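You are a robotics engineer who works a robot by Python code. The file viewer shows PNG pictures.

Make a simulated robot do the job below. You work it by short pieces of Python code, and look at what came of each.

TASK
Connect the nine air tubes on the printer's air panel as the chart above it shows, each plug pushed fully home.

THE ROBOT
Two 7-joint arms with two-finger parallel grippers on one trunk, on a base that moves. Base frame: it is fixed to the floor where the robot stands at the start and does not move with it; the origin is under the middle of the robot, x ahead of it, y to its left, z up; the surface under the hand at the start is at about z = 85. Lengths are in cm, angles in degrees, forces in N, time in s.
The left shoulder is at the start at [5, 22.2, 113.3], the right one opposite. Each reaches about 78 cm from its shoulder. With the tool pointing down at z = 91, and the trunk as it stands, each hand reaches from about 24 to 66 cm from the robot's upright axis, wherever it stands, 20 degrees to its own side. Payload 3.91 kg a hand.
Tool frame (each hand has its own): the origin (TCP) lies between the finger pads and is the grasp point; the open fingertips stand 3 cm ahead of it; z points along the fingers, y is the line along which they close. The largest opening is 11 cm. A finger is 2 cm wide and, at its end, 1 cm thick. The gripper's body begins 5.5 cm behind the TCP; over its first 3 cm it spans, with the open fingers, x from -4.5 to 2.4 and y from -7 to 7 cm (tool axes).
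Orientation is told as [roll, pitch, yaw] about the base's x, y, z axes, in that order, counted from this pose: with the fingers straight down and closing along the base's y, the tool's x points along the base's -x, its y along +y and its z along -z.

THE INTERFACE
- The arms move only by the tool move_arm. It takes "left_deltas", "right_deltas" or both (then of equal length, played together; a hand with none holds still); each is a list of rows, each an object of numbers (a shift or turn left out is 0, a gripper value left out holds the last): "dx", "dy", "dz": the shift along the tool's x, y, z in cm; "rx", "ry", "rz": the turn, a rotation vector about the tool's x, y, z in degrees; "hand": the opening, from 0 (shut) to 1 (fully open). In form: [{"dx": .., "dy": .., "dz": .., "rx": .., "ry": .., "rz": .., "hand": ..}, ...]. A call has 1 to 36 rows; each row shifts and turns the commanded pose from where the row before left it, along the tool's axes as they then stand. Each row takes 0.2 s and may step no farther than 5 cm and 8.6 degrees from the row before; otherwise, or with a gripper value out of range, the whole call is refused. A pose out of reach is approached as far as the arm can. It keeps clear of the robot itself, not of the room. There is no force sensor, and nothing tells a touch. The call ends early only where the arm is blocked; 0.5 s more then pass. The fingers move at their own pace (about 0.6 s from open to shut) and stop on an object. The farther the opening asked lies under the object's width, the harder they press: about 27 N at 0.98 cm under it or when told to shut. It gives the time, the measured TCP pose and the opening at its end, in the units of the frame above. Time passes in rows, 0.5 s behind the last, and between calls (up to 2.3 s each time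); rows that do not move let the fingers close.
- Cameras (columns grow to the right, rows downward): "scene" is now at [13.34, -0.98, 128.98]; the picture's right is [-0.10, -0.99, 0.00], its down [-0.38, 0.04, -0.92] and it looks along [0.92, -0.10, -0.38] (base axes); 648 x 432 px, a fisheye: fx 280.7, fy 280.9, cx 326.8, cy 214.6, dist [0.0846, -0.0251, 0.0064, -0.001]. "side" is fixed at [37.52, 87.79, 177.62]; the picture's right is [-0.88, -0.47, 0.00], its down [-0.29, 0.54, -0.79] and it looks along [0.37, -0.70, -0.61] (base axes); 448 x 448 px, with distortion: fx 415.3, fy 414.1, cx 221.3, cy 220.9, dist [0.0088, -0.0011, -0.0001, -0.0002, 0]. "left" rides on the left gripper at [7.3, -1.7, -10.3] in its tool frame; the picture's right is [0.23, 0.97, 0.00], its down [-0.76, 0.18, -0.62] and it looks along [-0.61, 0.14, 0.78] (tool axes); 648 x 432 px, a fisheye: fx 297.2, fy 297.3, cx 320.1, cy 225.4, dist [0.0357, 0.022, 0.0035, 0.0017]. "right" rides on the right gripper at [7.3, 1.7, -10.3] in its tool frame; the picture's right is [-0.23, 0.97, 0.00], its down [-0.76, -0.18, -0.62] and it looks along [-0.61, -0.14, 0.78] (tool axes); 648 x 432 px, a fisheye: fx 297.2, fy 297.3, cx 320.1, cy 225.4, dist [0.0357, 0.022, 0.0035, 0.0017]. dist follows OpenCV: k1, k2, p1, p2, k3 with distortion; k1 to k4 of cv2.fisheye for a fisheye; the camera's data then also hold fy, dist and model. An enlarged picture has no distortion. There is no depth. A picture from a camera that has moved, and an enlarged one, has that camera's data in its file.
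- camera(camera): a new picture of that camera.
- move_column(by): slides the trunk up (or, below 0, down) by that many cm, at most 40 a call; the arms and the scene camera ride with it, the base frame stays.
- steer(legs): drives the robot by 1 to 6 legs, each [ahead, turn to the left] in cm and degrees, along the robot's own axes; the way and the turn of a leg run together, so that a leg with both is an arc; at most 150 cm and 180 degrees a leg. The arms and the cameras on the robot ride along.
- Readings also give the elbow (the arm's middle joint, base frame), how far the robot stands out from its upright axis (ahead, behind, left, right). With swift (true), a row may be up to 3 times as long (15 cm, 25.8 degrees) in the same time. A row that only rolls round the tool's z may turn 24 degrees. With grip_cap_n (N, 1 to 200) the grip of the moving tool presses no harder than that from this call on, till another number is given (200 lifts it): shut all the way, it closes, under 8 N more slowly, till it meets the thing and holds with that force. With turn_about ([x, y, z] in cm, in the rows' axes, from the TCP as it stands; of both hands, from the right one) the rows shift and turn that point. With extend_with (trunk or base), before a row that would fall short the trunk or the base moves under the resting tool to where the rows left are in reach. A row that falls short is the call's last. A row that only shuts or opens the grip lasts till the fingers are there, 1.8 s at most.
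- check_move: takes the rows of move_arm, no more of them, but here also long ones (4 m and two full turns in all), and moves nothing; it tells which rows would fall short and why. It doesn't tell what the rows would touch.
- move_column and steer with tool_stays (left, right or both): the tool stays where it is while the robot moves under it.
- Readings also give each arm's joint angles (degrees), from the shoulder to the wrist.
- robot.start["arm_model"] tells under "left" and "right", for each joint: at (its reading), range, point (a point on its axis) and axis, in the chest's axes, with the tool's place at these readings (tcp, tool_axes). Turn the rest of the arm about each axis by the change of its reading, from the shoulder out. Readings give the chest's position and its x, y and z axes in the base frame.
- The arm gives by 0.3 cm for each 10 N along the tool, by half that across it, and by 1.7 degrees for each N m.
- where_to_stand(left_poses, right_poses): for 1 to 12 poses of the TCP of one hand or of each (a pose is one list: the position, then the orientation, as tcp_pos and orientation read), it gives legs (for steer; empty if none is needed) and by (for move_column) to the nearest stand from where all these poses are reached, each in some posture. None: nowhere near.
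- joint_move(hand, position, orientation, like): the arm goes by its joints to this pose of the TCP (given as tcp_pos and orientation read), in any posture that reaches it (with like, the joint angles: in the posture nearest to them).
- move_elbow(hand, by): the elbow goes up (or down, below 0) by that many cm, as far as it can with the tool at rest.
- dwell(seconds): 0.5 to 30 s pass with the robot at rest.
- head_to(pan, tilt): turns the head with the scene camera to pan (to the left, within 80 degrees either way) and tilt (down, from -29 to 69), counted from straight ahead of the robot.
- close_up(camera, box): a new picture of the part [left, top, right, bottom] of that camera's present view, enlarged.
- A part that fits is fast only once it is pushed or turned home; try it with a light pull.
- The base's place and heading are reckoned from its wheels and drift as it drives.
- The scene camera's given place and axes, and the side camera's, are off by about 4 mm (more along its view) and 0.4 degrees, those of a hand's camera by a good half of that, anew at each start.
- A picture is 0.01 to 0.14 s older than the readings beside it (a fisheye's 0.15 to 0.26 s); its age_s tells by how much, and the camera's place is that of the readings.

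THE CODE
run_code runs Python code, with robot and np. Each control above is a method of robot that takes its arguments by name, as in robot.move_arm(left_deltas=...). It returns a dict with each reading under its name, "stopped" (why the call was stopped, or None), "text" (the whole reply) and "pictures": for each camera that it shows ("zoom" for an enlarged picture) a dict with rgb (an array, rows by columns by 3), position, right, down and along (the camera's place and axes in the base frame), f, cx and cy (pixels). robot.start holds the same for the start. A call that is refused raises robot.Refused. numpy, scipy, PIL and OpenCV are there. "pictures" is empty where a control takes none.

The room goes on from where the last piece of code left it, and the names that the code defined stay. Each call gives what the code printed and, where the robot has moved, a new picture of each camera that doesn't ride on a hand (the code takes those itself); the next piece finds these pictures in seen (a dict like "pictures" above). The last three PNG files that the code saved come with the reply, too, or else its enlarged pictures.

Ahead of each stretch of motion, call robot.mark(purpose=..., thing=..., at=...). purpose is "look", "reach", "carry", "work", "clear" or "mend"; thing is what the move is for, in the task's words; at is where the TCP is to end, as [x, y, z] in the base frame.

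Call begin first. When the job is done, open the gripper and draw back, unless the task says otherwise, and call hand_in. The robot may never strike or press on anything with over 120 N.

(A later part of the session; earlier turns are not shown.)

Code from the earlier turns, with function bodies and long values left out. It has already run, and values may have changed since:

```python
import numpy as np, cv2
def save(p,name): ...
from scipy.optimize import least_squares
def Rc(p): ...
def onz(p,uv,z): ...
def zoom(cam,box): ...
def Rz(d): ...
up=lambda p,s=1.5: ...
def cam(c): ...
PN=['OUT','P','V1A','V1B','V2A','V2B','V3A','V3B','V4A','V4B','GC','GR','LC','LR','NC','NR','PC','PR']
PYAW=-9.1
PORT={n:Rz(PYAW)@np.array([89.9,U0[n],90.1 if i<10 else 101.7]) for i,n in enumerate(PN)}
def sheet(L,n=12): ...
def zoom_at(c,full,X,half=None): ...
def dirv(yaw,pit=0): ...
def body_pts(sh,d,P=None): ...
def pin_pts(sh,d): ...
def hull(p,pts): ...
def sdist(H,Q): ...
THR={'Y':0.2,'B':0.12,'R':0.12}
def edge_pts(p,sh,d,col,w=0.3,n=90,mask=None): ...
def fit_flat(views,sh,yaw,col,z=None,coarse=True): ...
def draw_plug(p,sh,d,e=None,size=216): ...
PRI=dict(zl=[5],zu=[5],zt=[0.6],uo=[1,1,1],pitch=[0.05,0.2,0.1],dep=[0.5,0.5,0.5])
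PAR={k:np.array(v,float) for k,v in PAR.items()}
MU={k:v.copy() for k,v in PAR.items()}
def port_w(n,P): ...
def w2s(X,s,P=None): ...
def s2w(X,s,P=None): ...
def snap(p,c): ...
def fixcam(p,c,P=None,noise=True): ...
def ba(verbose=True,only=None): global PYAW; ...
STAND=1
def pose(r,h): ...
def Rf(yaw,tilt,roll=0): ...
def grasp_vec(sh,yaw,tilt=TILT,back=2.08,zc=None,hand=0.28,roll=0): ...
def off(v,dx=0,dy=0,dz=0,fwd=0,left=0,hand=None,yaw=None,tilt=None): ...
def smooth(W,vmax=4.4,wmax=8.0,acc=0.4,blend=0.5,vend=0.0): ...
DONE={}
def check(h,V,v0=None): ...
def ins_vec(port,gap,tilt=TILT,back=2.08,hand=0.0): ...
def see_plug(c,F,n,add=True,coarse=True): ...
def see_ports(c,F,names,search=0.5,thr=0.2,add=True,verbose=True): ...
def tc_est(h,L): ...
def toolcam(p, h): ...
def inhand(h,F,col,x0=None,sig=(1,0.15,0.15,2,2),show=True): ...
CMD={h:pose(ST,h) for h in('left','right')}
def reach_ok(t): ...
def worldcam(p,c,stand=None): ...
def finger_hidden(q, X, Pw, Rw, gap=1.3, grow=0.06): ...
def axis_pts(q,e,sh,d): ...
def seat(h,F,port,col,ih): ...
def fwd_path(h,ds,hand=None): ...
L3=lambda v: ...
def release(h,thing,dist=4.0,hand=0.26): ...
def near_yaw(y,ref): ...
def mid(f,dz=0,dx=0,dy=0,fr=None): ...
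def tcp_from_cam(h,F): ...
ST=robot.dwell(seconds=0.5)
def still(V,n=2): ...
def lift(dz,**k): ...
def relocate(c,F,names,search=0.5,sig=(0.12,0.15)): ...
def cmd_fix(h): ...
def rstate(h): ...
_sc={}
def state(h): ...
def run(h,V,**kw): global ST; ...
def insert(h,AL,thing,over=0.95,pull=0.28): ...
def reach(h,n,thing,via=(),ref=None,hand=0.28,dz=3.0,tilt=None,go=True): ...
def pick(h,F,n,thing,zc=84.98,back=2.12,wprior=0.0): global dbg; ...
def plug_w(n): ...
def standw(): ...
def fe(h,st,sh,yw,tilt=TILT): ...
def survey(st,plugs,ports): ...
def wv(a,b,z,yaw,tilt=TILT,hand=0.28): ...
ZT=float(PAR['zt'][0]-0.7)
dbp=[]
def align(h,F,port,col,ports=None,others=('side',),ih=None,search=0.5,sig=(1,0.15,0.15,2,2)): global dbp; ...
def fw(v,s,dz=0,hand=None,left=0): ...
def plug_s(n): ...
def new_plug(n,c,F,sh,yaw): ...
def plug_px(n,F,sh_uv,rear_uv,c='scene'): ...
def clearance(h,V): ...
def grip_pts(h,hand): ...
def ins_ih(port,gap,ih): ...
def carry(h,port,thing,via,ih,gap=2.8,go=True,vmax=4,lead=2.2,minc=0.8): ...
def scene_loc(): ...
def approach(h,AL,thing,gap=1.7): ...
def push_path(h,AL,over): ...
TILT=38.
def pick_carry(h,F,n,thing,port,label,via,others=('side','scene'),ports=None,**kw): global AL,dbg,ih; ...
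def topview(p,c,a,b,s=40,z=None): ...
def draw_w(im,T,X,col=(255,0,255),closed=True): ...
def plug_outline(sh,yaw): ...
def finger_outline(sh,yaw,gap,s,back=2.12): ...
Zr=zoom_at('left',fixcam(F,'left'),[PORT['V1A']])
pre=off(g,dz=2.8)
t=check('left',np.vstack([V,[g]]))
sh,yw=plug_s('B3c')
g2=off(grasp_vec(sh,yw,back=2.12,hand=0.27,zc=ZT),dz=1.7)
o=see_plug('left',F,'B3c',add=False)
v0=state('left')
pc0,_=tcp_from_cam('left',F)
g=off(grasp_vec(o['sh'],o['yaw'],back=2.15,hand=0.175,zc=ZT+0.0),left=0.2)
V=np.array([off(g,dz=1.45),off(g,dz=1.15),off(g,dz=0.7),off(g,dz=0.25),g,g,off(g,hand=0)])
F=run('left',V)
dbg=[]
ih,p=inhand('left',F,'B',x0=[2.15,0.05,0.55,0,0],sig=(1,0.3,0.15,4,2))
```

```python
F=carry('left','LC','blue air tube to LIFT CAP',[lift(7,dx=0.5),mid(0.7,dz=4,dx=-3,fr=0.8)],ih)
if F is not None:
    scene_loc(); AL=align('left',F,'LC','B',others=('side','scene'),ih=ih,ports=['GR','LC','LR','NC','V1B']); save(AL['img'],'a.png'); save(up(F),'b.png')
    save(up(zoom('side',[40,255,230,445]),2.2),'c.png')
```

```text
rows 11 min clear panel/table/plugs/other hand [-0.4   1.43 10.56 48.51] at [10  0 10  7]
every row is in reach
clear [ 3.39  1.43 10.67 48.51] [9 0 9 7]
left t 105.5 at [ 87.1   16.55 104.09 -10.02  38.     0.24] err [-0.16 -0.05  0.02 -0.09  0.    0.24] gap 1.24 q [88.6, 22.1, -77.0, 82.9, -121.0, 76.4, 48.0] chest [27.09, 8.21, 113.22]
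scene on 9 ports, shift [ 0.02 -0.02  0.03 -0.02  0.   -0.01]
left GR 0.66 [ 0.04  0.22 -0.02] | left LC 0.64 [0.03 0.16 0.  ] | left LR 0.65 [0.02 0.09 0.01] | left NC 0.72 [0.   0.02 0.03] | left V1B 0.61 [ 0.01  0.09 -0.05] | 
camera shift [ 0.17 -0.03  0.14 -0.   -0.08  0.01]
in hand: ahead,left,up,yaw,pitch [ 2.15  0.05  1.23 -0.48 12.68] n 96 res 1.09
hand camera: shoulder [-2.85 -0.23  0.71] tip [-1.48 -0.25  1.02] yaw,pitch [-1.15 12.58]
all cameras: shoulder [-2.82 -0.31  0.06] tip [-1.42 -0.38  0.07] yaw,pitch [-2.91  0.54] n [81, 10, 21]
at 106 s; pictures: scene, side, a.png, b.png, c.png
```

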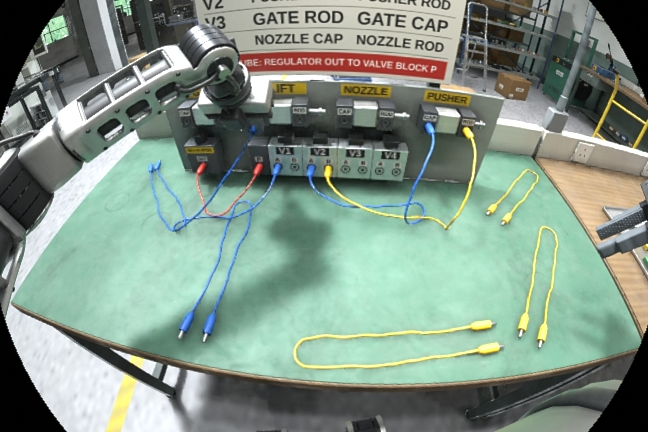

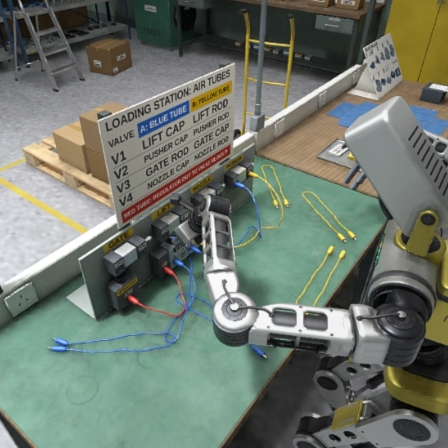

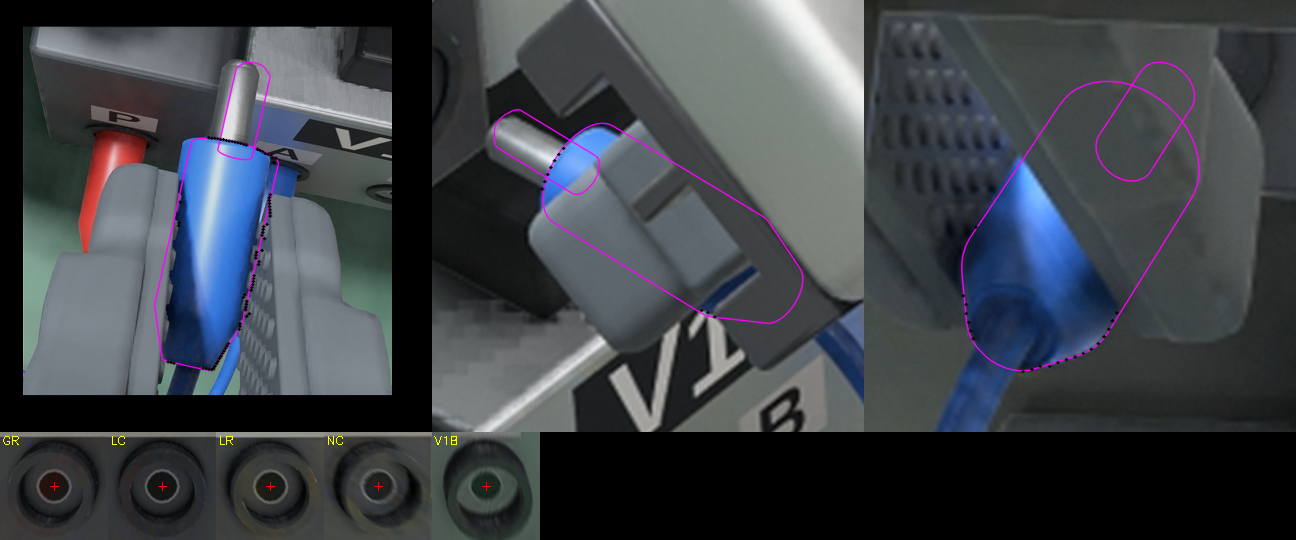

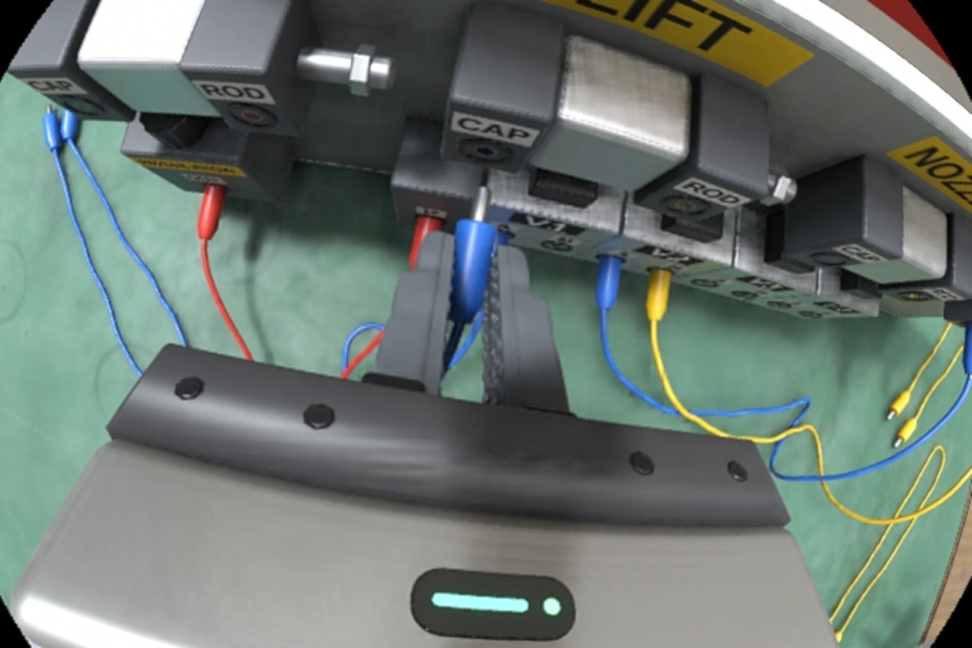

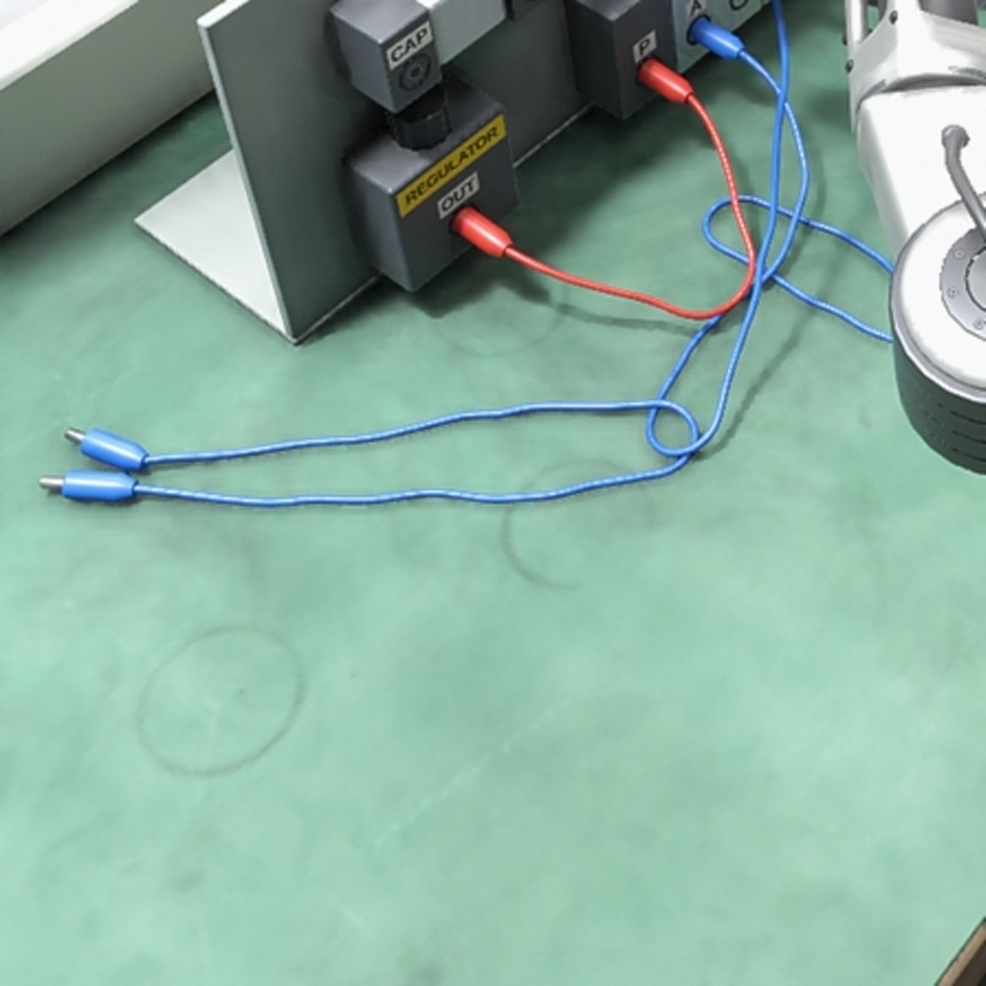

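```python
def inhand(h,F,col,x0=None,sig=(1,0.15,0.15,2,2),show=True,wins=(0.6,0.25,0.1)):
    x0=np.array([2.08,0,0.6,0,0.]) if x0 is None else np.array(x0); q=toolcam(F,h)
    p=zoom_at(h,q,np.vstack([body_pts(x0[:3],dirv(0)),pin_pts(x0[:3],dirv(0))])); q=toolcam(p,h); x=x0.copy()
    for w in wins:
        e,sc=edge_pts(q,x[:3],dirv(x[3],x[4]),col,w,n=200)
        X=onz(q,e,x[2]); side=1 if h=='left' else -1
        e=e[~((X[:,1]*side>0.3)&(X[:,0]<1.55)&(X[:,0]>-1.15))]
        f=lambda x:np.r_[sdist(hull(q,body_pts(x[:3],dirv(x[3],x[4]))),e)/sc/0.01,0.7*(x-x0)/sig]
        s=least_squares(f,x,loss='soft_l1' if w>0.3 else 'cauchy',f_scale=5 if w>0.3 else 1,x_scale=[1,1,1,20,20]); x=s.x
    print('in hand: ahead,left,up,yaw,pitch',x,'n',len(e),'res',np.median(np.abs(s.fun[:-5])).round(2))
    if show: dbg.append(draw_plug(q,x[:3],dirv(x[3],x[4]),e,648))
    return x,p
def align(h,F,port,col,ports=None,others=('side',),ih=None,search=0.5,sig=(0.3,0.1,0.1,1.5,1.5)):
    global dbp
    dbp=[]; Xp=port_w(port,PAR)
    if ports is None:
        ports=[n for n in PN if n not in DONE and abs(port_w(n,PAR)[1]-Xp[1])<(17.5 if Xp[2]>95 else 16) and (port_w(n,PAR)[2]>95)==(Xp[2]>95)]
    ob=see_ports(h,F,ports,search=search,thr=0.38); k=snap(F,h)
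    PAR[k]=np.zeros(6);MU[k]=np.zeros(6);PRI[k]=[0.09]*3+[0.12]*3
    if ob: ba(0,only=lambda kk:kk==k)
    print('camera shift',PAR[k])
    ih,p=inhand(h,F,col,x0=ih,show=False,sig=sig,wins=(0.1,0.06)); qt=toolcam(p,h); qw=worldcam(p,h)
    A=Rc(qw).T@Rc(qt); t=qw['position']-A@qt['position']
    Rw=A@Rf(0,TILT); Pw=t-Rw@np.array([-1,0,3.])
    sh=A@ih[:3]+t; d=A@dirv(ih[3],ih[4]); x0=np.r_[sh,np.degrees(np.arctan2(d[1],d[0])),np.degrees(np.arcsin(d[2]))]
    print('hand camera: shoulder',sh-Xp,'tip',sh+1.4*d-Xp,'yaw,pitch',x0[3:])
    Q=[qw]
    for c in others:
        Fc=cam(c); Q.append(worldcam(zoom_at(c,worldcam(Fc,c),[sh],half=20 if c=='side' else 27),c))
    x=x0.copy()
    for w in(0.15,0.08):
        EP=[]
        for i,q in enumerate(Q):
            e,sc=edge_pts(q,x[:3],dirv(*x[3:]),col,0.06 if i==0 else w,n=200 if i==0 else 90)
            if len(e): e=e[~finger_hidden(q,axis_pts(q,e,x[:3],dirv(*x[3:])),Pw,Rw,grow=0.05 if i else -0.06)]
            EP.append((e,sc))
        f=lambda x:np.concatenate([sdist(hull(q,body_pts(x[:3],dirv(*x[3:]))),e)/sc/0.015 for i,(q,(e,sc)) in enumerate(zip(Q,EP)) if len(e)]+[(x-x0)/[0.2,0.2,0.2,1,1]])
        s=least_squares(f,x,loss='cauchy',x_scale=[1,1,1,20,20]); x=s.x
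    d=dirv(*x[3:]); print('all cameras: shoulder',x[:3]-Xp,'tip',x[:3]+1.4*d-Xp,'yaw,pitch',x[3:],'n',[len(e) for e,_ in EP])
    img=np.hstack([draw_plug(q,x[:3],d,e,432) for q,(e,sc) in zip(Q,EP)])
    if dbp: img=np.vstack([img,sheet(dbp,4*len(Q))])
    return dict(x=x,x0=x0,Pw=Pw,Rw=Rw,img=img,port=port,Xp=Xp,ih=ih)
THR['B']=0.2
AL=align('left',F,'LC','B',others=('side','scene'),ih=ih,ports=['GR','LC','LR','NC','V1B']); save(AL['img'],'a.png')
```

```text
left GR 0.66 [0. 0. 0.] | left LC 0.64 [ 0.    0.01 -0.  ] | left LR 0.65 [0.   0.01 0.01] | left NC 0.71 [-0.   -0.01 -0.  ] | left V1B 0.62 [0.   0.   0.02] | 
camera shift [ 0.18 -0.03  0.14 -0.01 -0.1   0.  ]
in hand: ahead,left,up,yaw,pitch [2.19 0.09 0.53 0.14 0.05] n 106 res 0.24
hand camera: shoulder [-2.81 -0.18  0.01] tip [-1.41 -0.19  0.01] yaw,pitch [-0.44 -0.06]
all cameras: shoulder [-2.81 -0.19 -0.02] tip [-1.41 -0.2  -0.04] yaw,pitch [-0.5  -0.86] n [103, 12, 26]
at 106 s; pictures: a.png
```

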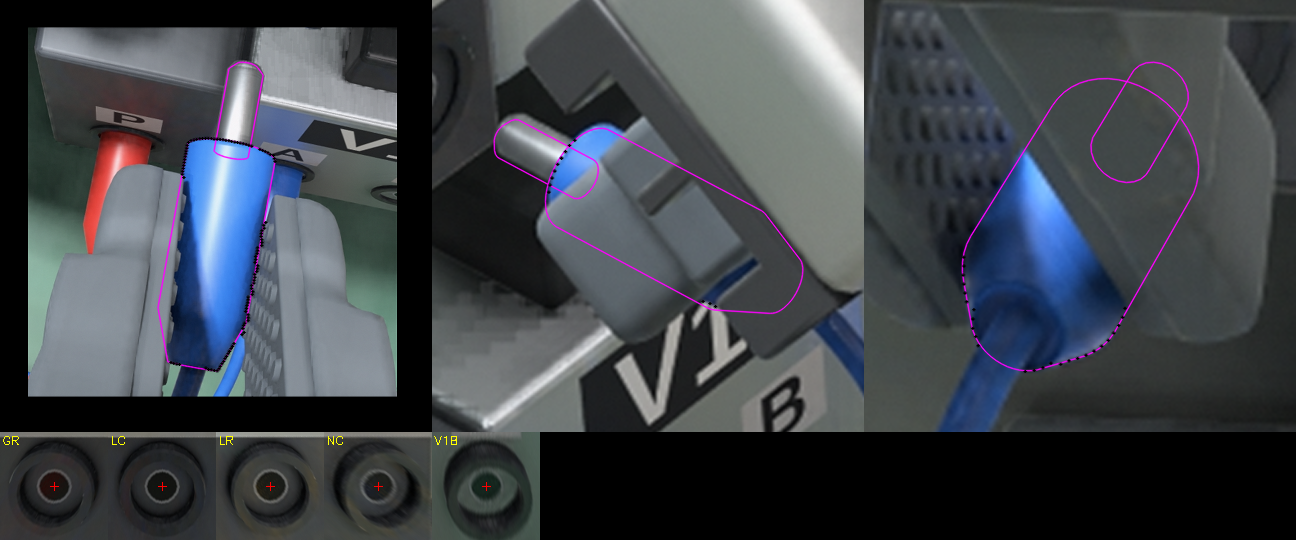

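```python
AL['x']=AL['x0'].copy()
F,Zs=insert('left',AL,'blue air tube plug into LIFT CAP',over=0.9); DONE['LC']='B'
save(Zs,'a.png')
Zs4=zoom('side',[35,320,85,370]); FS=cam('scene'); Zc4=zoom('scene',[128,140,182,194]); save(np.hstack([cv2.resize(Zs4['rgb'],(648,648)),Zc4['rgb']]),'b.png')
ims=[]
for p,c in((Zs4,'side'),(Zc4,'scene')): ims.append(topview(p,c,(-2,11),(32,45),s=50,z=ZT+0.7)[0])
save(np.hstack(ims),'c.png')
```

```text
left t 108.0 at [ 89.98  16.26 103.98  -9.91  38.3    0.24] err [ 0.2  -0.13 -0.07  0.03  0.28  0.2 ] gap 1.24 q [88.9, 18.4, -76.9, 74.1, -120.7, 73.6, 43.6] chest [27.2, 8.26, 113.38]
hand is -0.06 cm from home pose (command -0.28 )
at 108 s; pictures: scene, side, a.png, b.png, c.png
```

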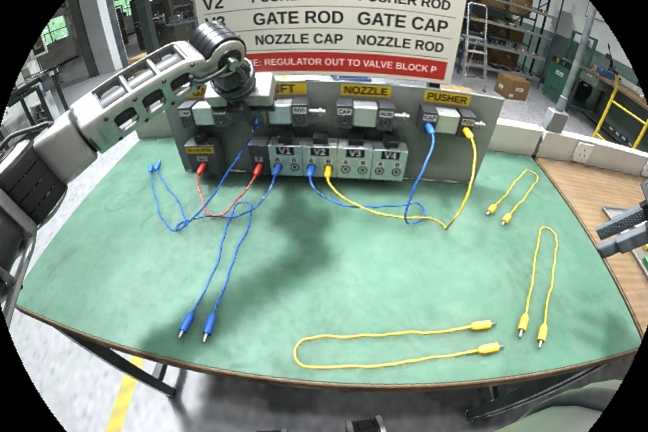

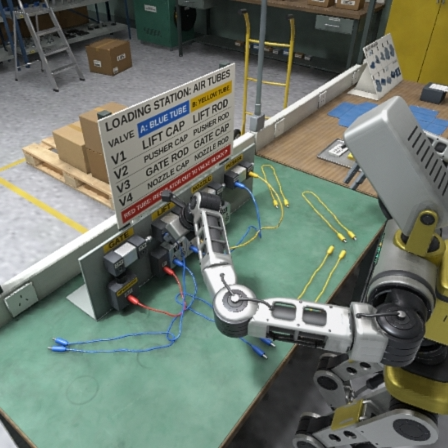

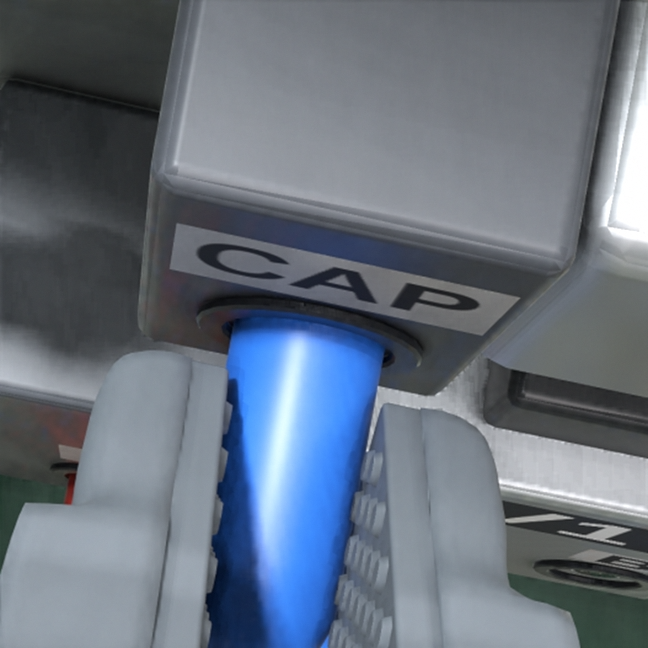

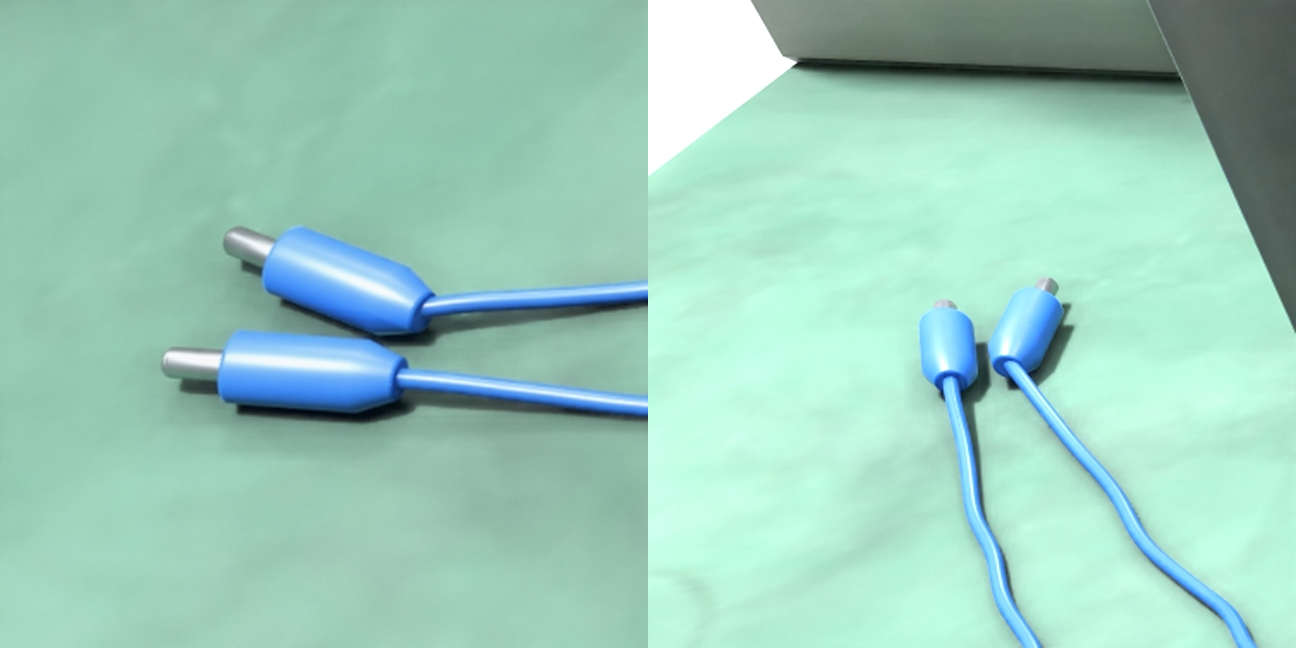

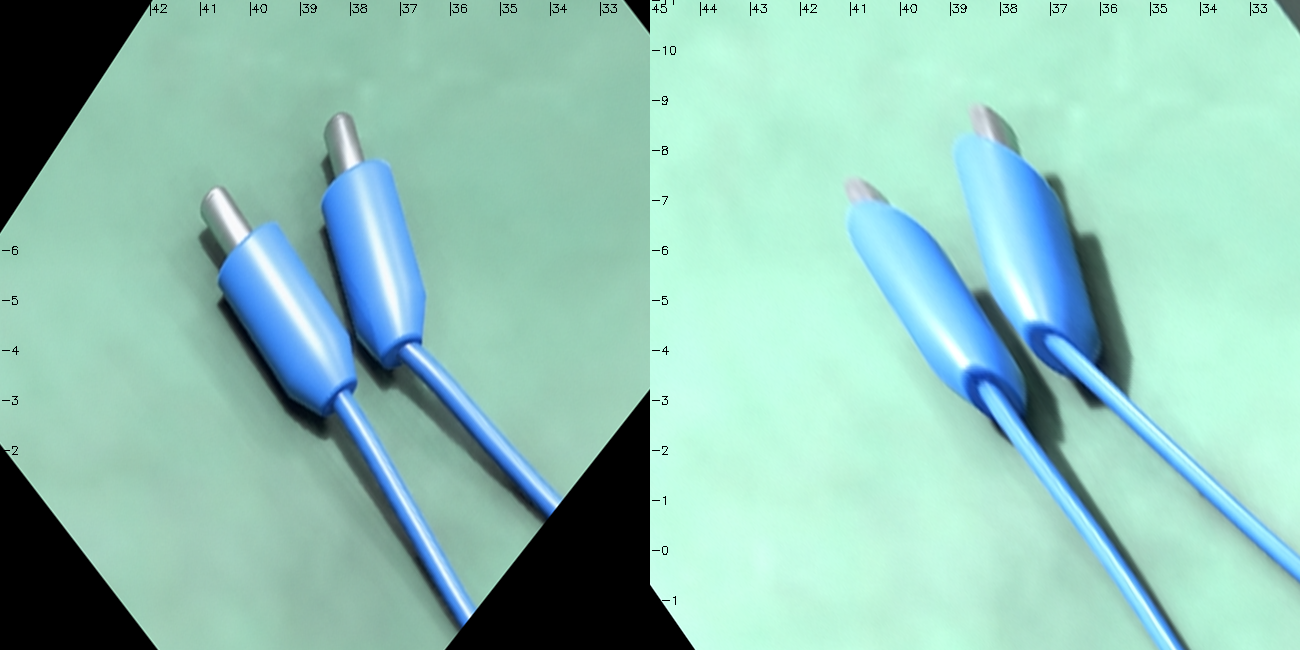

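```python
F=release('left','blue air tube plug in LIFT CAP',dist=6.5); save(zoom_at('left',fixcam(F,'left'),[PORT['LC']]),'a.png')
PAR['p_B4L']=np.array([6.0,40.05,31.]); PAR['p_B4R']=np.array([7.3,37.85,14.])
for n in('B4L','B4R'): MU['p_'+n]=PAR['p_'+n].copy(); PRI['p_'+n]=[20,20,50]
s0=standw(); free=[n for n in PN if n not in DONE]
for d in([0,0,-20,0],[0,0,-25,0],[0,0,-30,0],[0,0,-35,0]): survey(s0+d,['B4L','B4R','Y4a','Y4b','B2a','B2b','Y3a'],free)
```

```text
left t 110.0 at [ 86.27  17.06 109.6   -9.88  37.9    0.16] err [ 0.01  0.05  0.02  0.06 -0.12  0.12] gap 2.85 q [93.7, 22.2, -73.9, 82.7, -116.6, 81.8, 46.1] chest [26.98, 8.27, 113.29]
stand [-64.1 -15.6  -7.8 113.3]
   B4L 12/-99 B4R 8/-99 Y4a 29/20 Y4b 26/14 B2a 23/-99 B2b 25/-99 Y3a -99/26
   V1B 48/-99 V3A 44/18 V3B 37/25 V4A 30/31 V4B 22/37 GC 51/-99 GR 47/-99 LR 43/-5 NC 42/16 NR 30/31
stand [-64.1 -15.6 -12.8 113.3]
   B4L 22/-99 B4R 17/-99 Y4a 34/21 Y4b 30/17 B2a 22/-99 B2b 24/-99 Y3a -99/27
   V1B 44/-99 V3A 43/9 V3B 44/16 V4A 38/23 V4B 30/29 GC 48/-99 GR 43/-99 LR 42/-99 NC 40/7 NR 38/23
stand [-64.1 -15.6 -17.8 113.3]
   B4L 30/-99 B4R 24/-99 Y4a 30/21 Y4b 26/21 B2a 21/-99 B2b 20/-99 Y3a -99/25
   V1B 39/-99 V3A 43/0 V3B 42/8 V4A 42/15 V4B 38/21 GC 45/-99 GR 39/-99 LR 39/-99 NC 39/-1 NR 39/14
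stand [-64.1 -15.6 -22.8 113.3]
   B4L 36/-99 B4R 30/-99 Y4a 25/22 Y4b 22/22 B2a 18/-99 B2b 17/-99 Y3a -99/25
   V1B 34/-99 V3A 42/-12 V3B 41/-1 V4A 40/6 V4B 40/12 GC 42/-99 GR 35/-99 LR 35/-99 NC 37/-16 NR 38/5
at 110 s; pictures: scene, side, a.png
```

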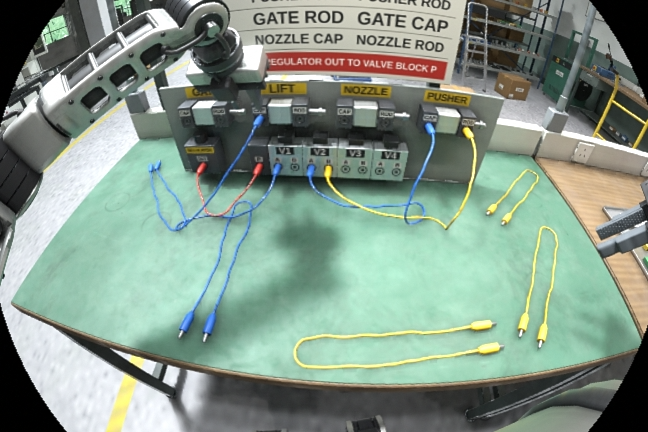

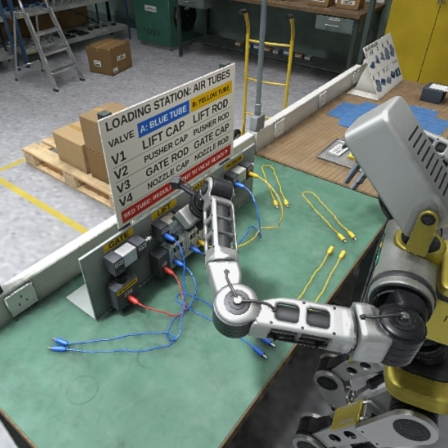

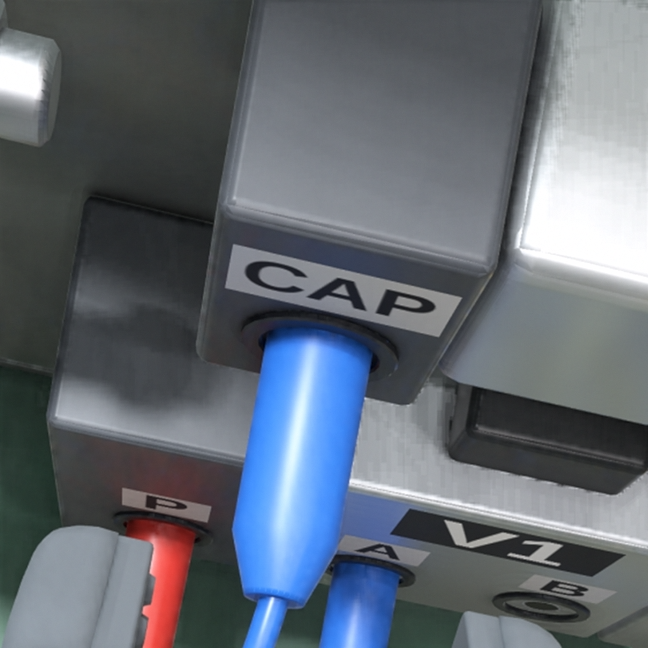

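```python
def new_stand():
    global STAND
    old=PAR['s%d'%STAND].copy(); STAND+=1; k='s%d'%STAND; PAR[k]=old.copy(); MU[k]=old.copy(); PRI[k]=[3,3,3]
    for h in CMD: CMD[h]=pose(ST,h)
    _sc.clear()
robot.mark(purpose='reach',thing='far blue air tube',at=L3(grasp_vec(*plug_s('B4R'))))
ST=robot.steer(legs=[[0,-28]],tool_stays='left'); print(ST['text'])
ST=robot.head_to(pan=22,tilt=44); ST=robot.dwell(seconds=0.5); print(ST['text'])
new_stand()
FS=cam('scene'); dbp=[]; ob=see_ports('scene',FS,[n for n in PN if n not in DONE],search=1.3,thr=0.5); save(sheet(dbp),'a.png')
```

```text
time: 114.9
left_tcp_pos: [86.46, 16.9, 109.5]
left_orientation: [0.0, 37.9, 169.7]
left_finger_gap: 2.85
left_joint angles: [91.3, 66.6, -70.0, 111.9, -114.1, 89.4, 56.6]
left_elbow: [64.72, 44.4, 114.61]
right_tcp_pos: [29.97, -39.91, 105.81]
right_orientation: [-0.1, 30.2, -162.8]
right_finger_gap: 3.05
right_joint angles: [87.2, 126.8, -69.6, 126.0, -57.7, 80.9, -41.1]
right_elbow: [-3.52, -29.35, 115.2]
trunk travel left (down, up): [-37.8, 10.4]
robot x, y, heading: [27.08, 8.1, -25.6]
stands out: [52.8, 29.3, 55.5, 54.0]
chest position: [27.08, 8.23, 113.74]
chest axes: [[0.9016, -0.4325, 0.0], [0.4325, 0.9016, 0.0], [0.0, 0.0, 1.0]]
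head pan, tilt: [-7.9, 44.1]
time: 116.8
left_tcp_pos: [86.47, 16.88, 109.53]
left_orientation: [0.1, 37.9, 169.7]
left_finger_gap: 2.85
left_joint angles: [91.3, 66.6, -70.0, 111.9, -114.1, 89.4, 56.6]
left_elbow: [64.72, 44.4, 114.61]
right_tcp_pos: [29.96, -39.89, 105.81]
right_orientation: [-0.1, 30.2, -162.8]
right_finger_gap: 3.05
right_joint angles: [87.2, 126.9, -69.6, 126.0, -57.7, 80.9, -41.1]
right_elbow: [-3.52, -29.35, 115.2]
trunk travel left (down, up): [-37.8, 10.4]
robot x, y, heading: [27.08, 8.1, -25.6]
stands out: [52.9, 29.3, 55.5, 54.0]
chest position: [27.08, 8.23, 113.74]
chest axes: [[0.9016, -0.4325, 0.0], [0.4325, 0.9016, 0.0], [0.0, 0.0, 1.0]]
head pan, tilt: [22.1, 44.0]
scene V1B 0.66 [-0.11 -0.63  0.1 ] | scene V3A 0.66 [-0.1  -0.61  0.02] | scene V3B 0.72 [-0.1  -0.61 -0.02] | scene V4A 0.68 [-0.11 -0.64 -0.06] | scene V4B 0.7 [-0.11 -0.65 -0.09] | scene GC 0.75 [-0.14 -0.84  0.18] | scene GR 0.72 [-0.12 -0.74  0.14] | scene LR 0.67 [-0.1  -0.62  0.06] | scene NC 0.67 [-0.1  -0.62 -0.  ] | scene NR 0.66 [-0.1  -0.63 -0.04] |
at 117 s; pictures: scene, side, a.png
```

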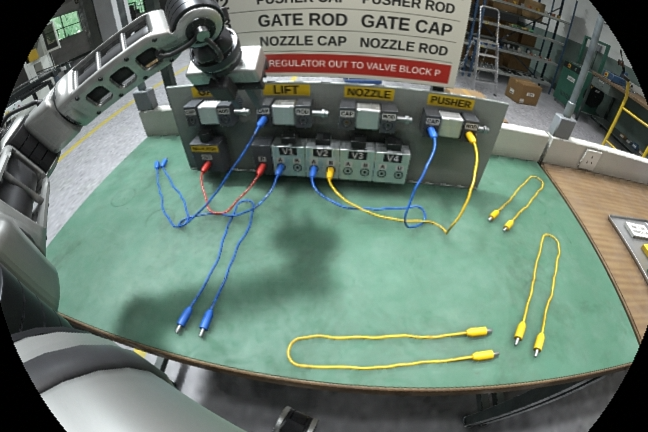

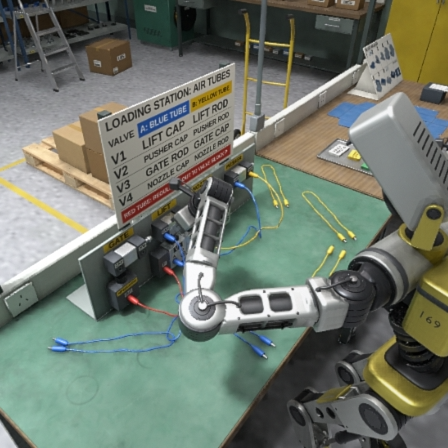

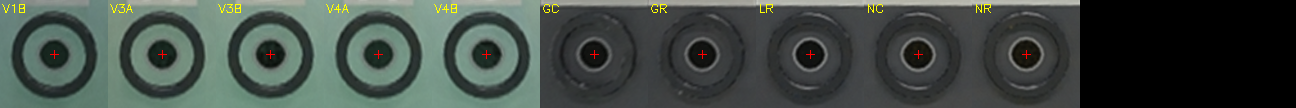

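```python
MU['zt']=np.array([85.68]); PRI['zt']=[0.04]
ba(0,only=lambda k:k=='s%d'%STAND)
dbg=[];dbp=[]; F=cam('left'); see_ports('left',F,['GC','GR','LR','NC'],search=0.7,thr=0.45)
THR['B']=0.12
for n in('Y4a','Y4b','B2b'): see_plug('scene',FS,n,add=(n[0]=='Y'))
ba(1); ZT=85.0
for n in('B4L','B4R'):
    sh,yw=plug_w(n); sh[2]=85.7; q=worldcam(zoom('side',[35,320,85,370]),'side'); o=fit_flat([q],sh,yw,'B',coarse=False); print(n,o['sh'],o['yaw'],o['res']); PAR['p_'+n]=np.r_[o['sh'][:2],o['yaw']]; dbg.append(draw_plug(q,o['sh'],dirv(o['yaw']),o['EP'][0][0],324))
save(sheet(dbg,5),'a.png')
im,T=topview(zoom('side',[35,300,125,390]),'side',(-6,10),(28,44),s=50,z=85.5)
for n in('B4L','B4R'): draw_w(im,T,plug_outline(*plug_w(n)))
sh,yw=plug_w('B4R'); ctr=np.array([2.75,35.55,85.7]); 
for gp,c in((1.0,(255,0,0)),(7,(0,0,255))):
    for s in(1,-1): draw_w(im,T,finger_outline(ctr,30,gp,s,back=0),c)
save(im,'b.png')
```

```text
left GC 0.72 [ 0.11  0.61 -0.59] | left GR 0.68 [ 0.07  0.39 -0.6 ] | left LR 0.7 [-0.02 -0.09 -0.58] | left NC 0.75 [-0.06 -0.35 -0.59] | 
scene Y4a [ 52.61 -20.69  85.53] -95.08 moved [-0.01 -0.04  0.  ] -0.1 n 36 res 0.005 bias 0.0024
scene Y4b [ 48.61 -20.34  85.53] -94.87 moved [-0.   -0.04  0.  ] 0.1 n 50 res 0.0082 bias 0.0047
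scene B2b [56.49 23.78 85.53] 168.43 moved [ 0.   -0.01  0.  ] 0.19 n 80 res 0.006 bias -0.0059
zl [89.97] +- [0.04]
zu [101.76] +- [0.04]
zt [85.66] +- [0.04]
uo [18.49  4.3  19.6 ] +- [0.02 0.01 0.01]
pitch [ 3.8 17.   8.2] +- [0. 0. 0.]
dep [-0. -0. -0.] +- [0. 0. 0.]
m_scene [ 0.09 -0.22 -0.1   0.01  0.42 -0.11] +- [0.06 0.07 0.05 0.06 0.05 0.05]
m_side [ 0.11  0.21 -0.09 -0.14  0.2  -0.11] +- [0.19 0.13 0.11 0.05 0.09 0.07]
m_left [ 0.37  0.1  -0.03  0.08 -0.05 -0.08] +- [0.04 0.04 0.05 0.09 0.06 0.07]
m_right [-0.13 -0.15  0.09 -0.08  0.04 -0.04] +- [0.04 0.04 0.05 0.07 0.05 0.07]
s0 [92.9  13.01 -9.36] +- [0.08 0.11 0.1 ]
s1 [92.74 13.18 -9.42] +- [0.03 0.03 0.06]
s2 [92.72 12.59 -9.97] +- [0.06 0.07 0.08]
B4L [ 5.87 40.05 85.7 ] 32.406270151772446 0.007318951205227346
B4R [ 7.2  37.89 85.7 ] 15.42005783753448 0.006069506537063484
at 117 s; pictures: a.png, b.png
```

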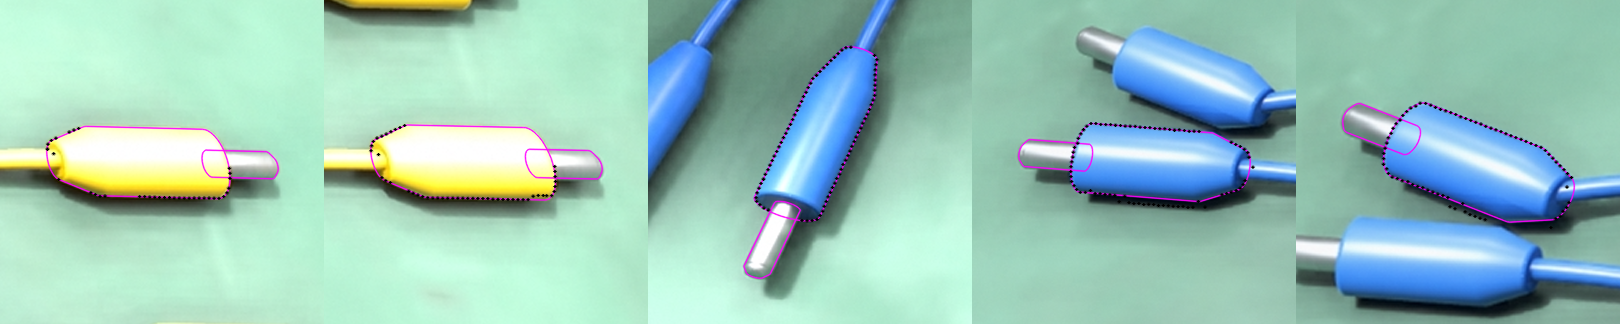

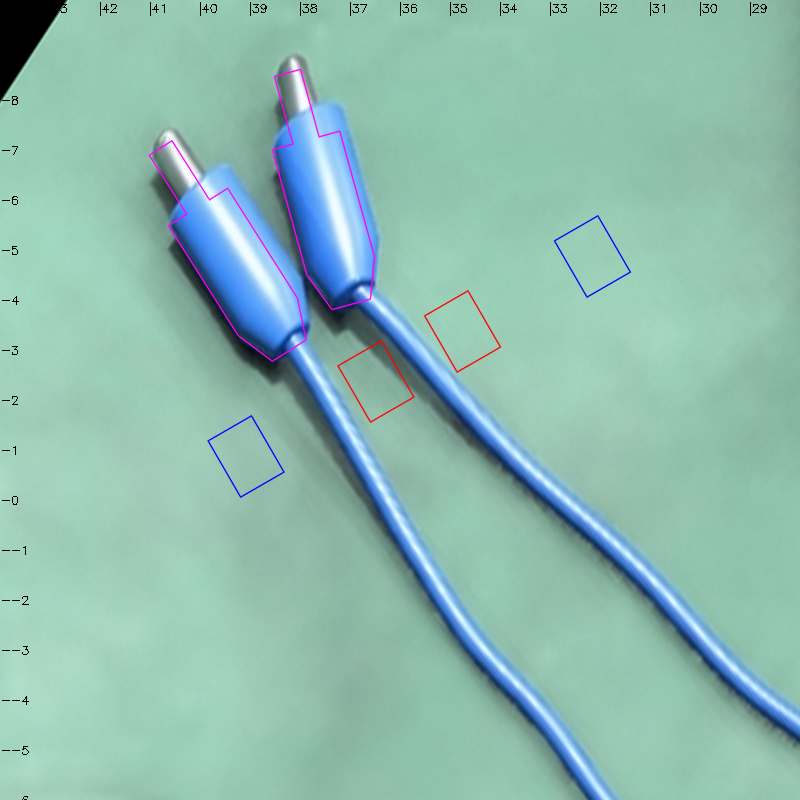

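```python
ctr=np.array([2.0,34.9,85.7]); g=grasp_vec(w2s(ctr,STAND),35+PYAW,back=0,hand=0.105,zc=ZT+0.08); pre=off(g,dz=2.6); v0=state('left')
via=wv(-9.5,24,103,20,hand=0.15); V=smooth([v0,via,pre]); t=check('left',np.vstack([V,[g],[grasp_vec(*plug_s('B4R'))]]))
if reach_ok(t) and clearance('left',V)[:,0].min()>1.5:
    robot.mark(purpose='reach',thing='far blue air tube, first plug',at=L3(g)); F=run('left',still(V,2))
    dbg=[]; o=see_plug('left',F,'B4R',add=False,coarse=False); o2=see_plug('left',F,'B4L',add=False,coarse=False)
    p=zoom_at('left',fixcam(F,'left'),[w2s(ctr+[2,1.5,0],STAND)],half=80); im,T=topview(p,'left',(-3,10),(31,44),s=50,z=85.55)
    for s in(1,-1): draw_w(im,T,finger_outline(ctr,35,1.15,s,back=0),(255,0,0))
    save(np.hstack([im,cv2.resize(p['rgb'],(650,650))]),'a.png')
```

```text
rows 13 min clear panel/table/plugs/other hand [ 3.12 -0.03  4.42 68.36] at [ 9 12  0  0]
every row is in reach
left t 119.5 at [99.64 46.43 90.82 25.2  37.7   0.  ] err [-0.13  0.26  0.16  0.17 -0.3   0.  ] gap 1.14 q [72.0, 75.7, -82.4, 67.2, -120.8, 53.4, 54.9] chest [27.04, 8.18, 113.76]
left B4R [106.38  48.62  85.66] 5.72 moved [ 0.01 -0.05  0.  ] 0.27 n 88 res 0.0016 bias -0.0016
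left B4L [105.45  50.97  85.66] 22.7 moved [ 0.02 -0.05  0.  ] 0.26 n 87 res 0.0031 bias -0.0025
at 120 s; pictures: scene, side, a.png
```

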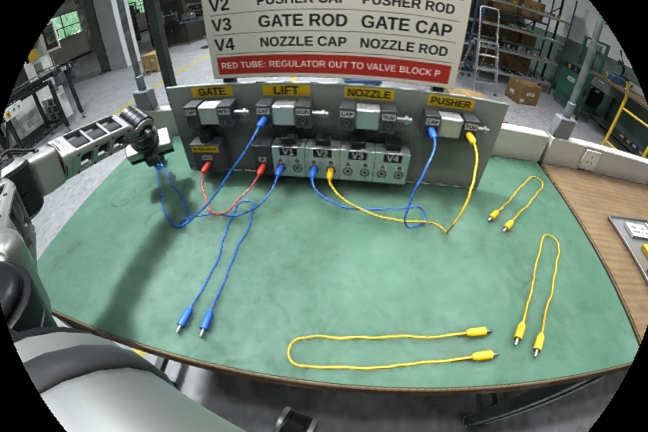

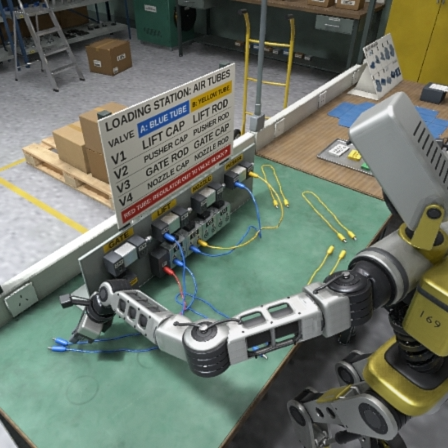

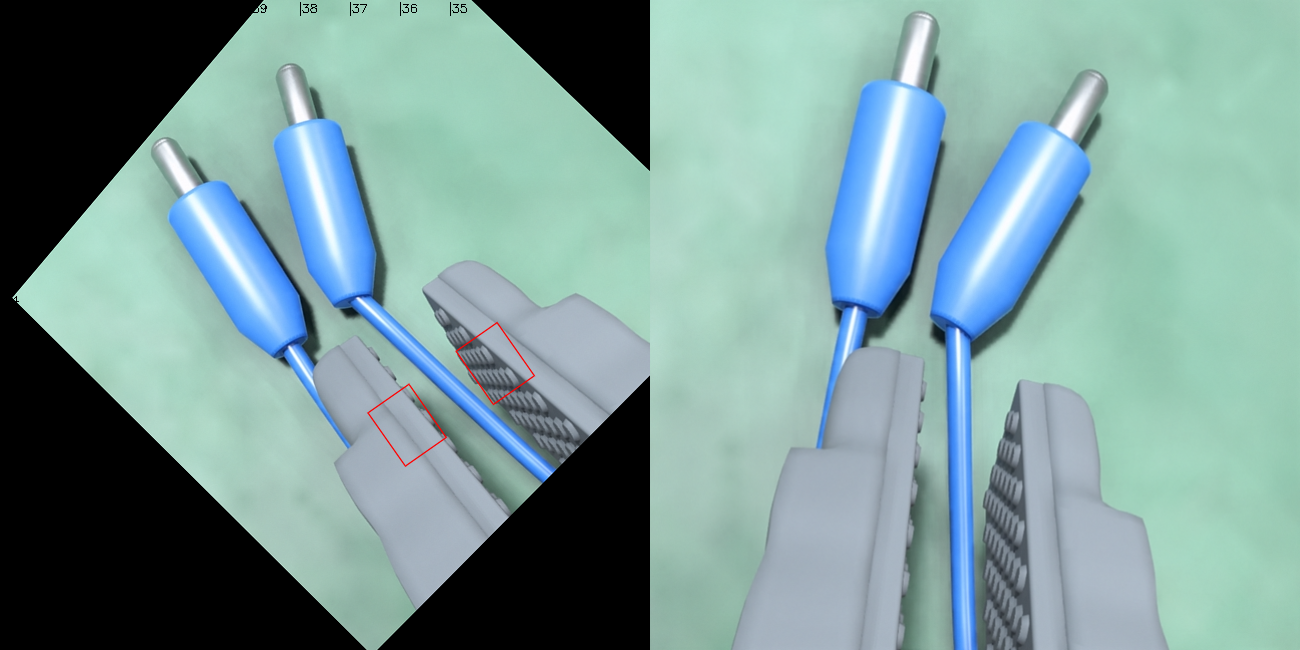

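```python
v0=state('left'); pc0,_=tcp_from_cam('left',F); g[:2]+=(v0[:3]-pc0)[:2]*0.5
g2=off(grasp_vec(*plug_s('B4R'),back=2.12,hand=0.25,zc=ZT),dz=2.0)
V=np.vstack([smooth([v0,off(g,dz=1.5),g],vmax=1.4,acc=0.5),[g],[off(g,hand=0.3)],[off(g,hand=0.47)],[off(g,hand=0.62)],smooth([off(g,hand=0.55),off(g,dz=2.6,hand=0.45),g2],acc=0.5)])
robot.mark(purpose='reach',thing='far blue air tube, first plug',at=L3(g2)); F=run('left',still(V,2))
dbg=[]; o=see_plug('left',F,'B4R',add=False)
save(cv2.resize(dbg[0],(648,648)),'a.png'); save(up(F),'b.png')
```

```text
left t 123.3 at [103.32  48.02  89.76   5.39  38.5    0.23] err [ 0.11 -0.34 -0.22 -0.06  0.5   0.23] gap 2.74 q [68.8, 70.1, -77.7, 47.2, -97.1, 41.5, 11.0] chest [27.04, 8.19, 113.76]
left B4R [106.47  48.72  85.66] 5.68 moved [0.1  0.06 0.  ] 0.23 n 85 res 0.0046 bias 0.0046
at 123 s; pictures: scene, side, a.png, b.png
```

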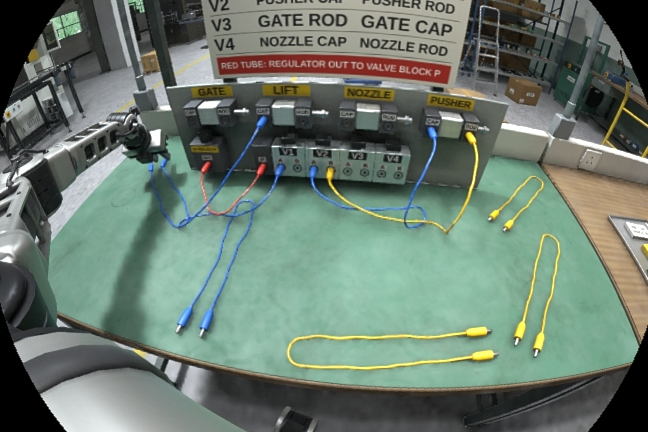

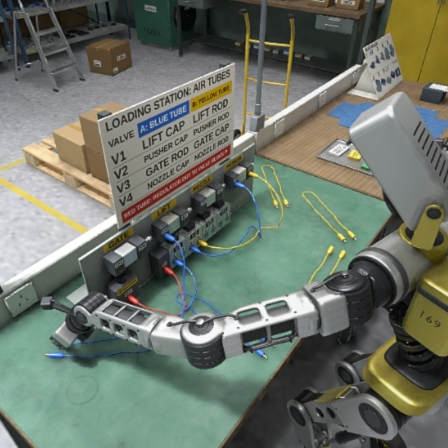

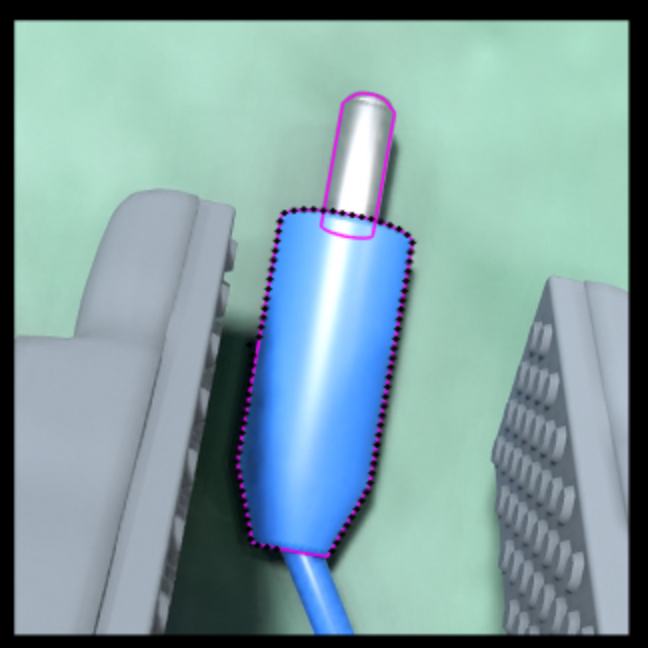

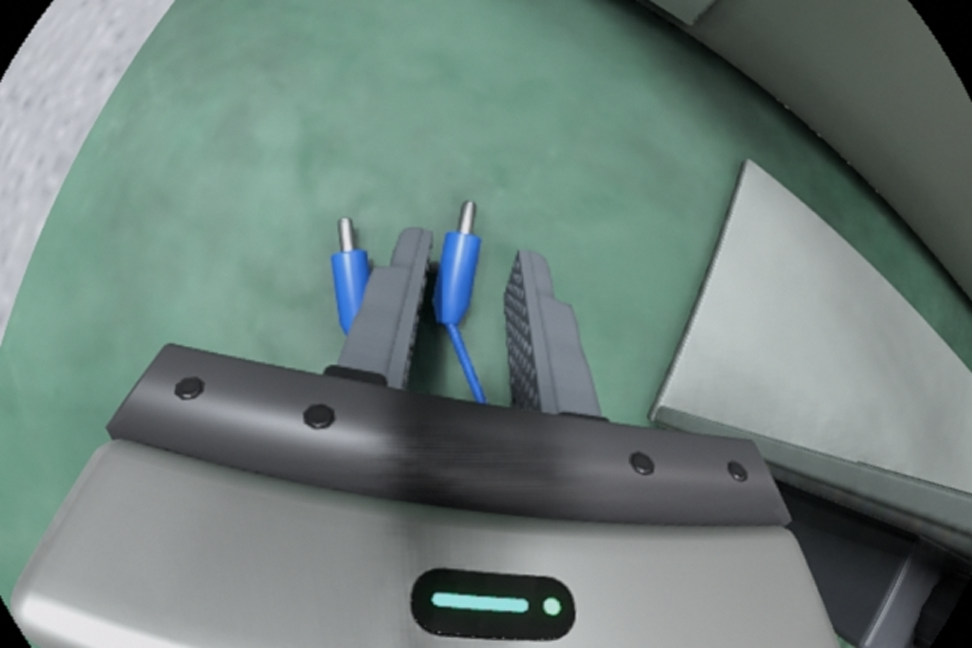

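```python
def pick_carry(h,F,n,thing,port,label,via,others=('side','scene'),ports=None,**kw):
    global AL,ih,dbg
    THR['B']=0.12; F,ok=pick(h,F,n,thing,zc=84.92,back=2.12); THR['B']=0.2
    if not ok: print('GRASP?'); save(up(F),'b.png'); return F
    dbg=[]; ih,p=inhand(h,F,n[0],x0=[2.15,0.0,0.62,0,0],sig=(1,0.3,0.15,4,2))
    if not(1.8<ih[0]<2.6 and 0.4<ih[2]<0.95 and abs(ih[3])<6 and abs(ih[4])<6): print('odd grasp'); save(dbg[0],'a.png'); return F
    F2=carry(h,port,label,via,ih,**kw)
    if F2 is None: return F
    if 'scene' in others: scene_loc()
    AL=align(h,F2,port,n[0],others=others,ih=ih,ports=ports); save(AL['img'],'a.png'); save(up(F2),'b.png'); THR['B']=0.12; return F2
F=pick_carry('left',F,'B4R','far blue air tube, first plug','GR','blue air tube to GATE ROD',[lift(6,fwd=-1.5),wv(-10,29,103,10,hand=0),wv(-11,15,105.5,2,hand=0)],ports=['GC','GR','LR','V1B'])
save(up(zoom('side',[40,255,230,445]),2.2),'c.png')
```

```text
left B4R [106.47  48.72  85.66] 5.68 moved [0.1  0.06 0.  ] 0.23 n 85 res 0.0044 bias 0.0044
left t 124.7 at [103.24  48.68  88.     5.58  37.8   -0.16] err [-0.08  0.33  0.1  -0.1  -0.2  -0.16] gap 1.23 q [66.5, 68.5, -77.1, 43.6, -93.9, 39.9, 7.7] chest [27.04, 8.19, 113.76]
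in hand: ahead,left,up,yaw,pitch [ 2.15 -0.01  0.66  0.14 -0.4 ] n 123 res 0.18
rows 15 min clear panel/table/plugs/other hand [-0.42  1.47  5.76 73.88] at [14  0 14 11]
every row is in reach
clear [ 3.38  1.47  6.2  73.88] [13  0 13 11]
left t 128.5 at [ 88.62  24.61 103.88 -10.02  38.    -0.16] err [-0.15 -0.27 -0.21  0.08  0.   -0.16] gap 1.23 q [78.0, 80.0, -67.1, 111.4, -115.6, 74.7, 48.0] chest [27.09, 8.35, 113.87]
left GC 0.64 [ 0.    0.03 -0.06] | left GR 0.66 [ 0.01  0.08 -0.03] | left LR 0.72 [0.06 0.32 0.07] | left V1B 0.35 [0.05 0.26 0.18] | 
camera shift [ 0.07  0.07 -0.13 -0.01 -0.01  0.12]
in hand: ahead,left,up,yaw,pitch [ 2.17 -0.02  0.66  0.12  0.87] n 138 res 0.19
hand camera: shoulder [-2.93 -0.3  -0.17] tip [-1.53 -0.3  -0.15] yaw,pitch [0.07 0.84]
all cameras: shoulder [-2.93 -0.3  -0.19] tip [-1.53 -0.3  -0.17] yaw,pitch [0.06 0.74] n [139, 0, 7]
at 129 s; pictures: scene, side, a.png, b.png, c.png
```

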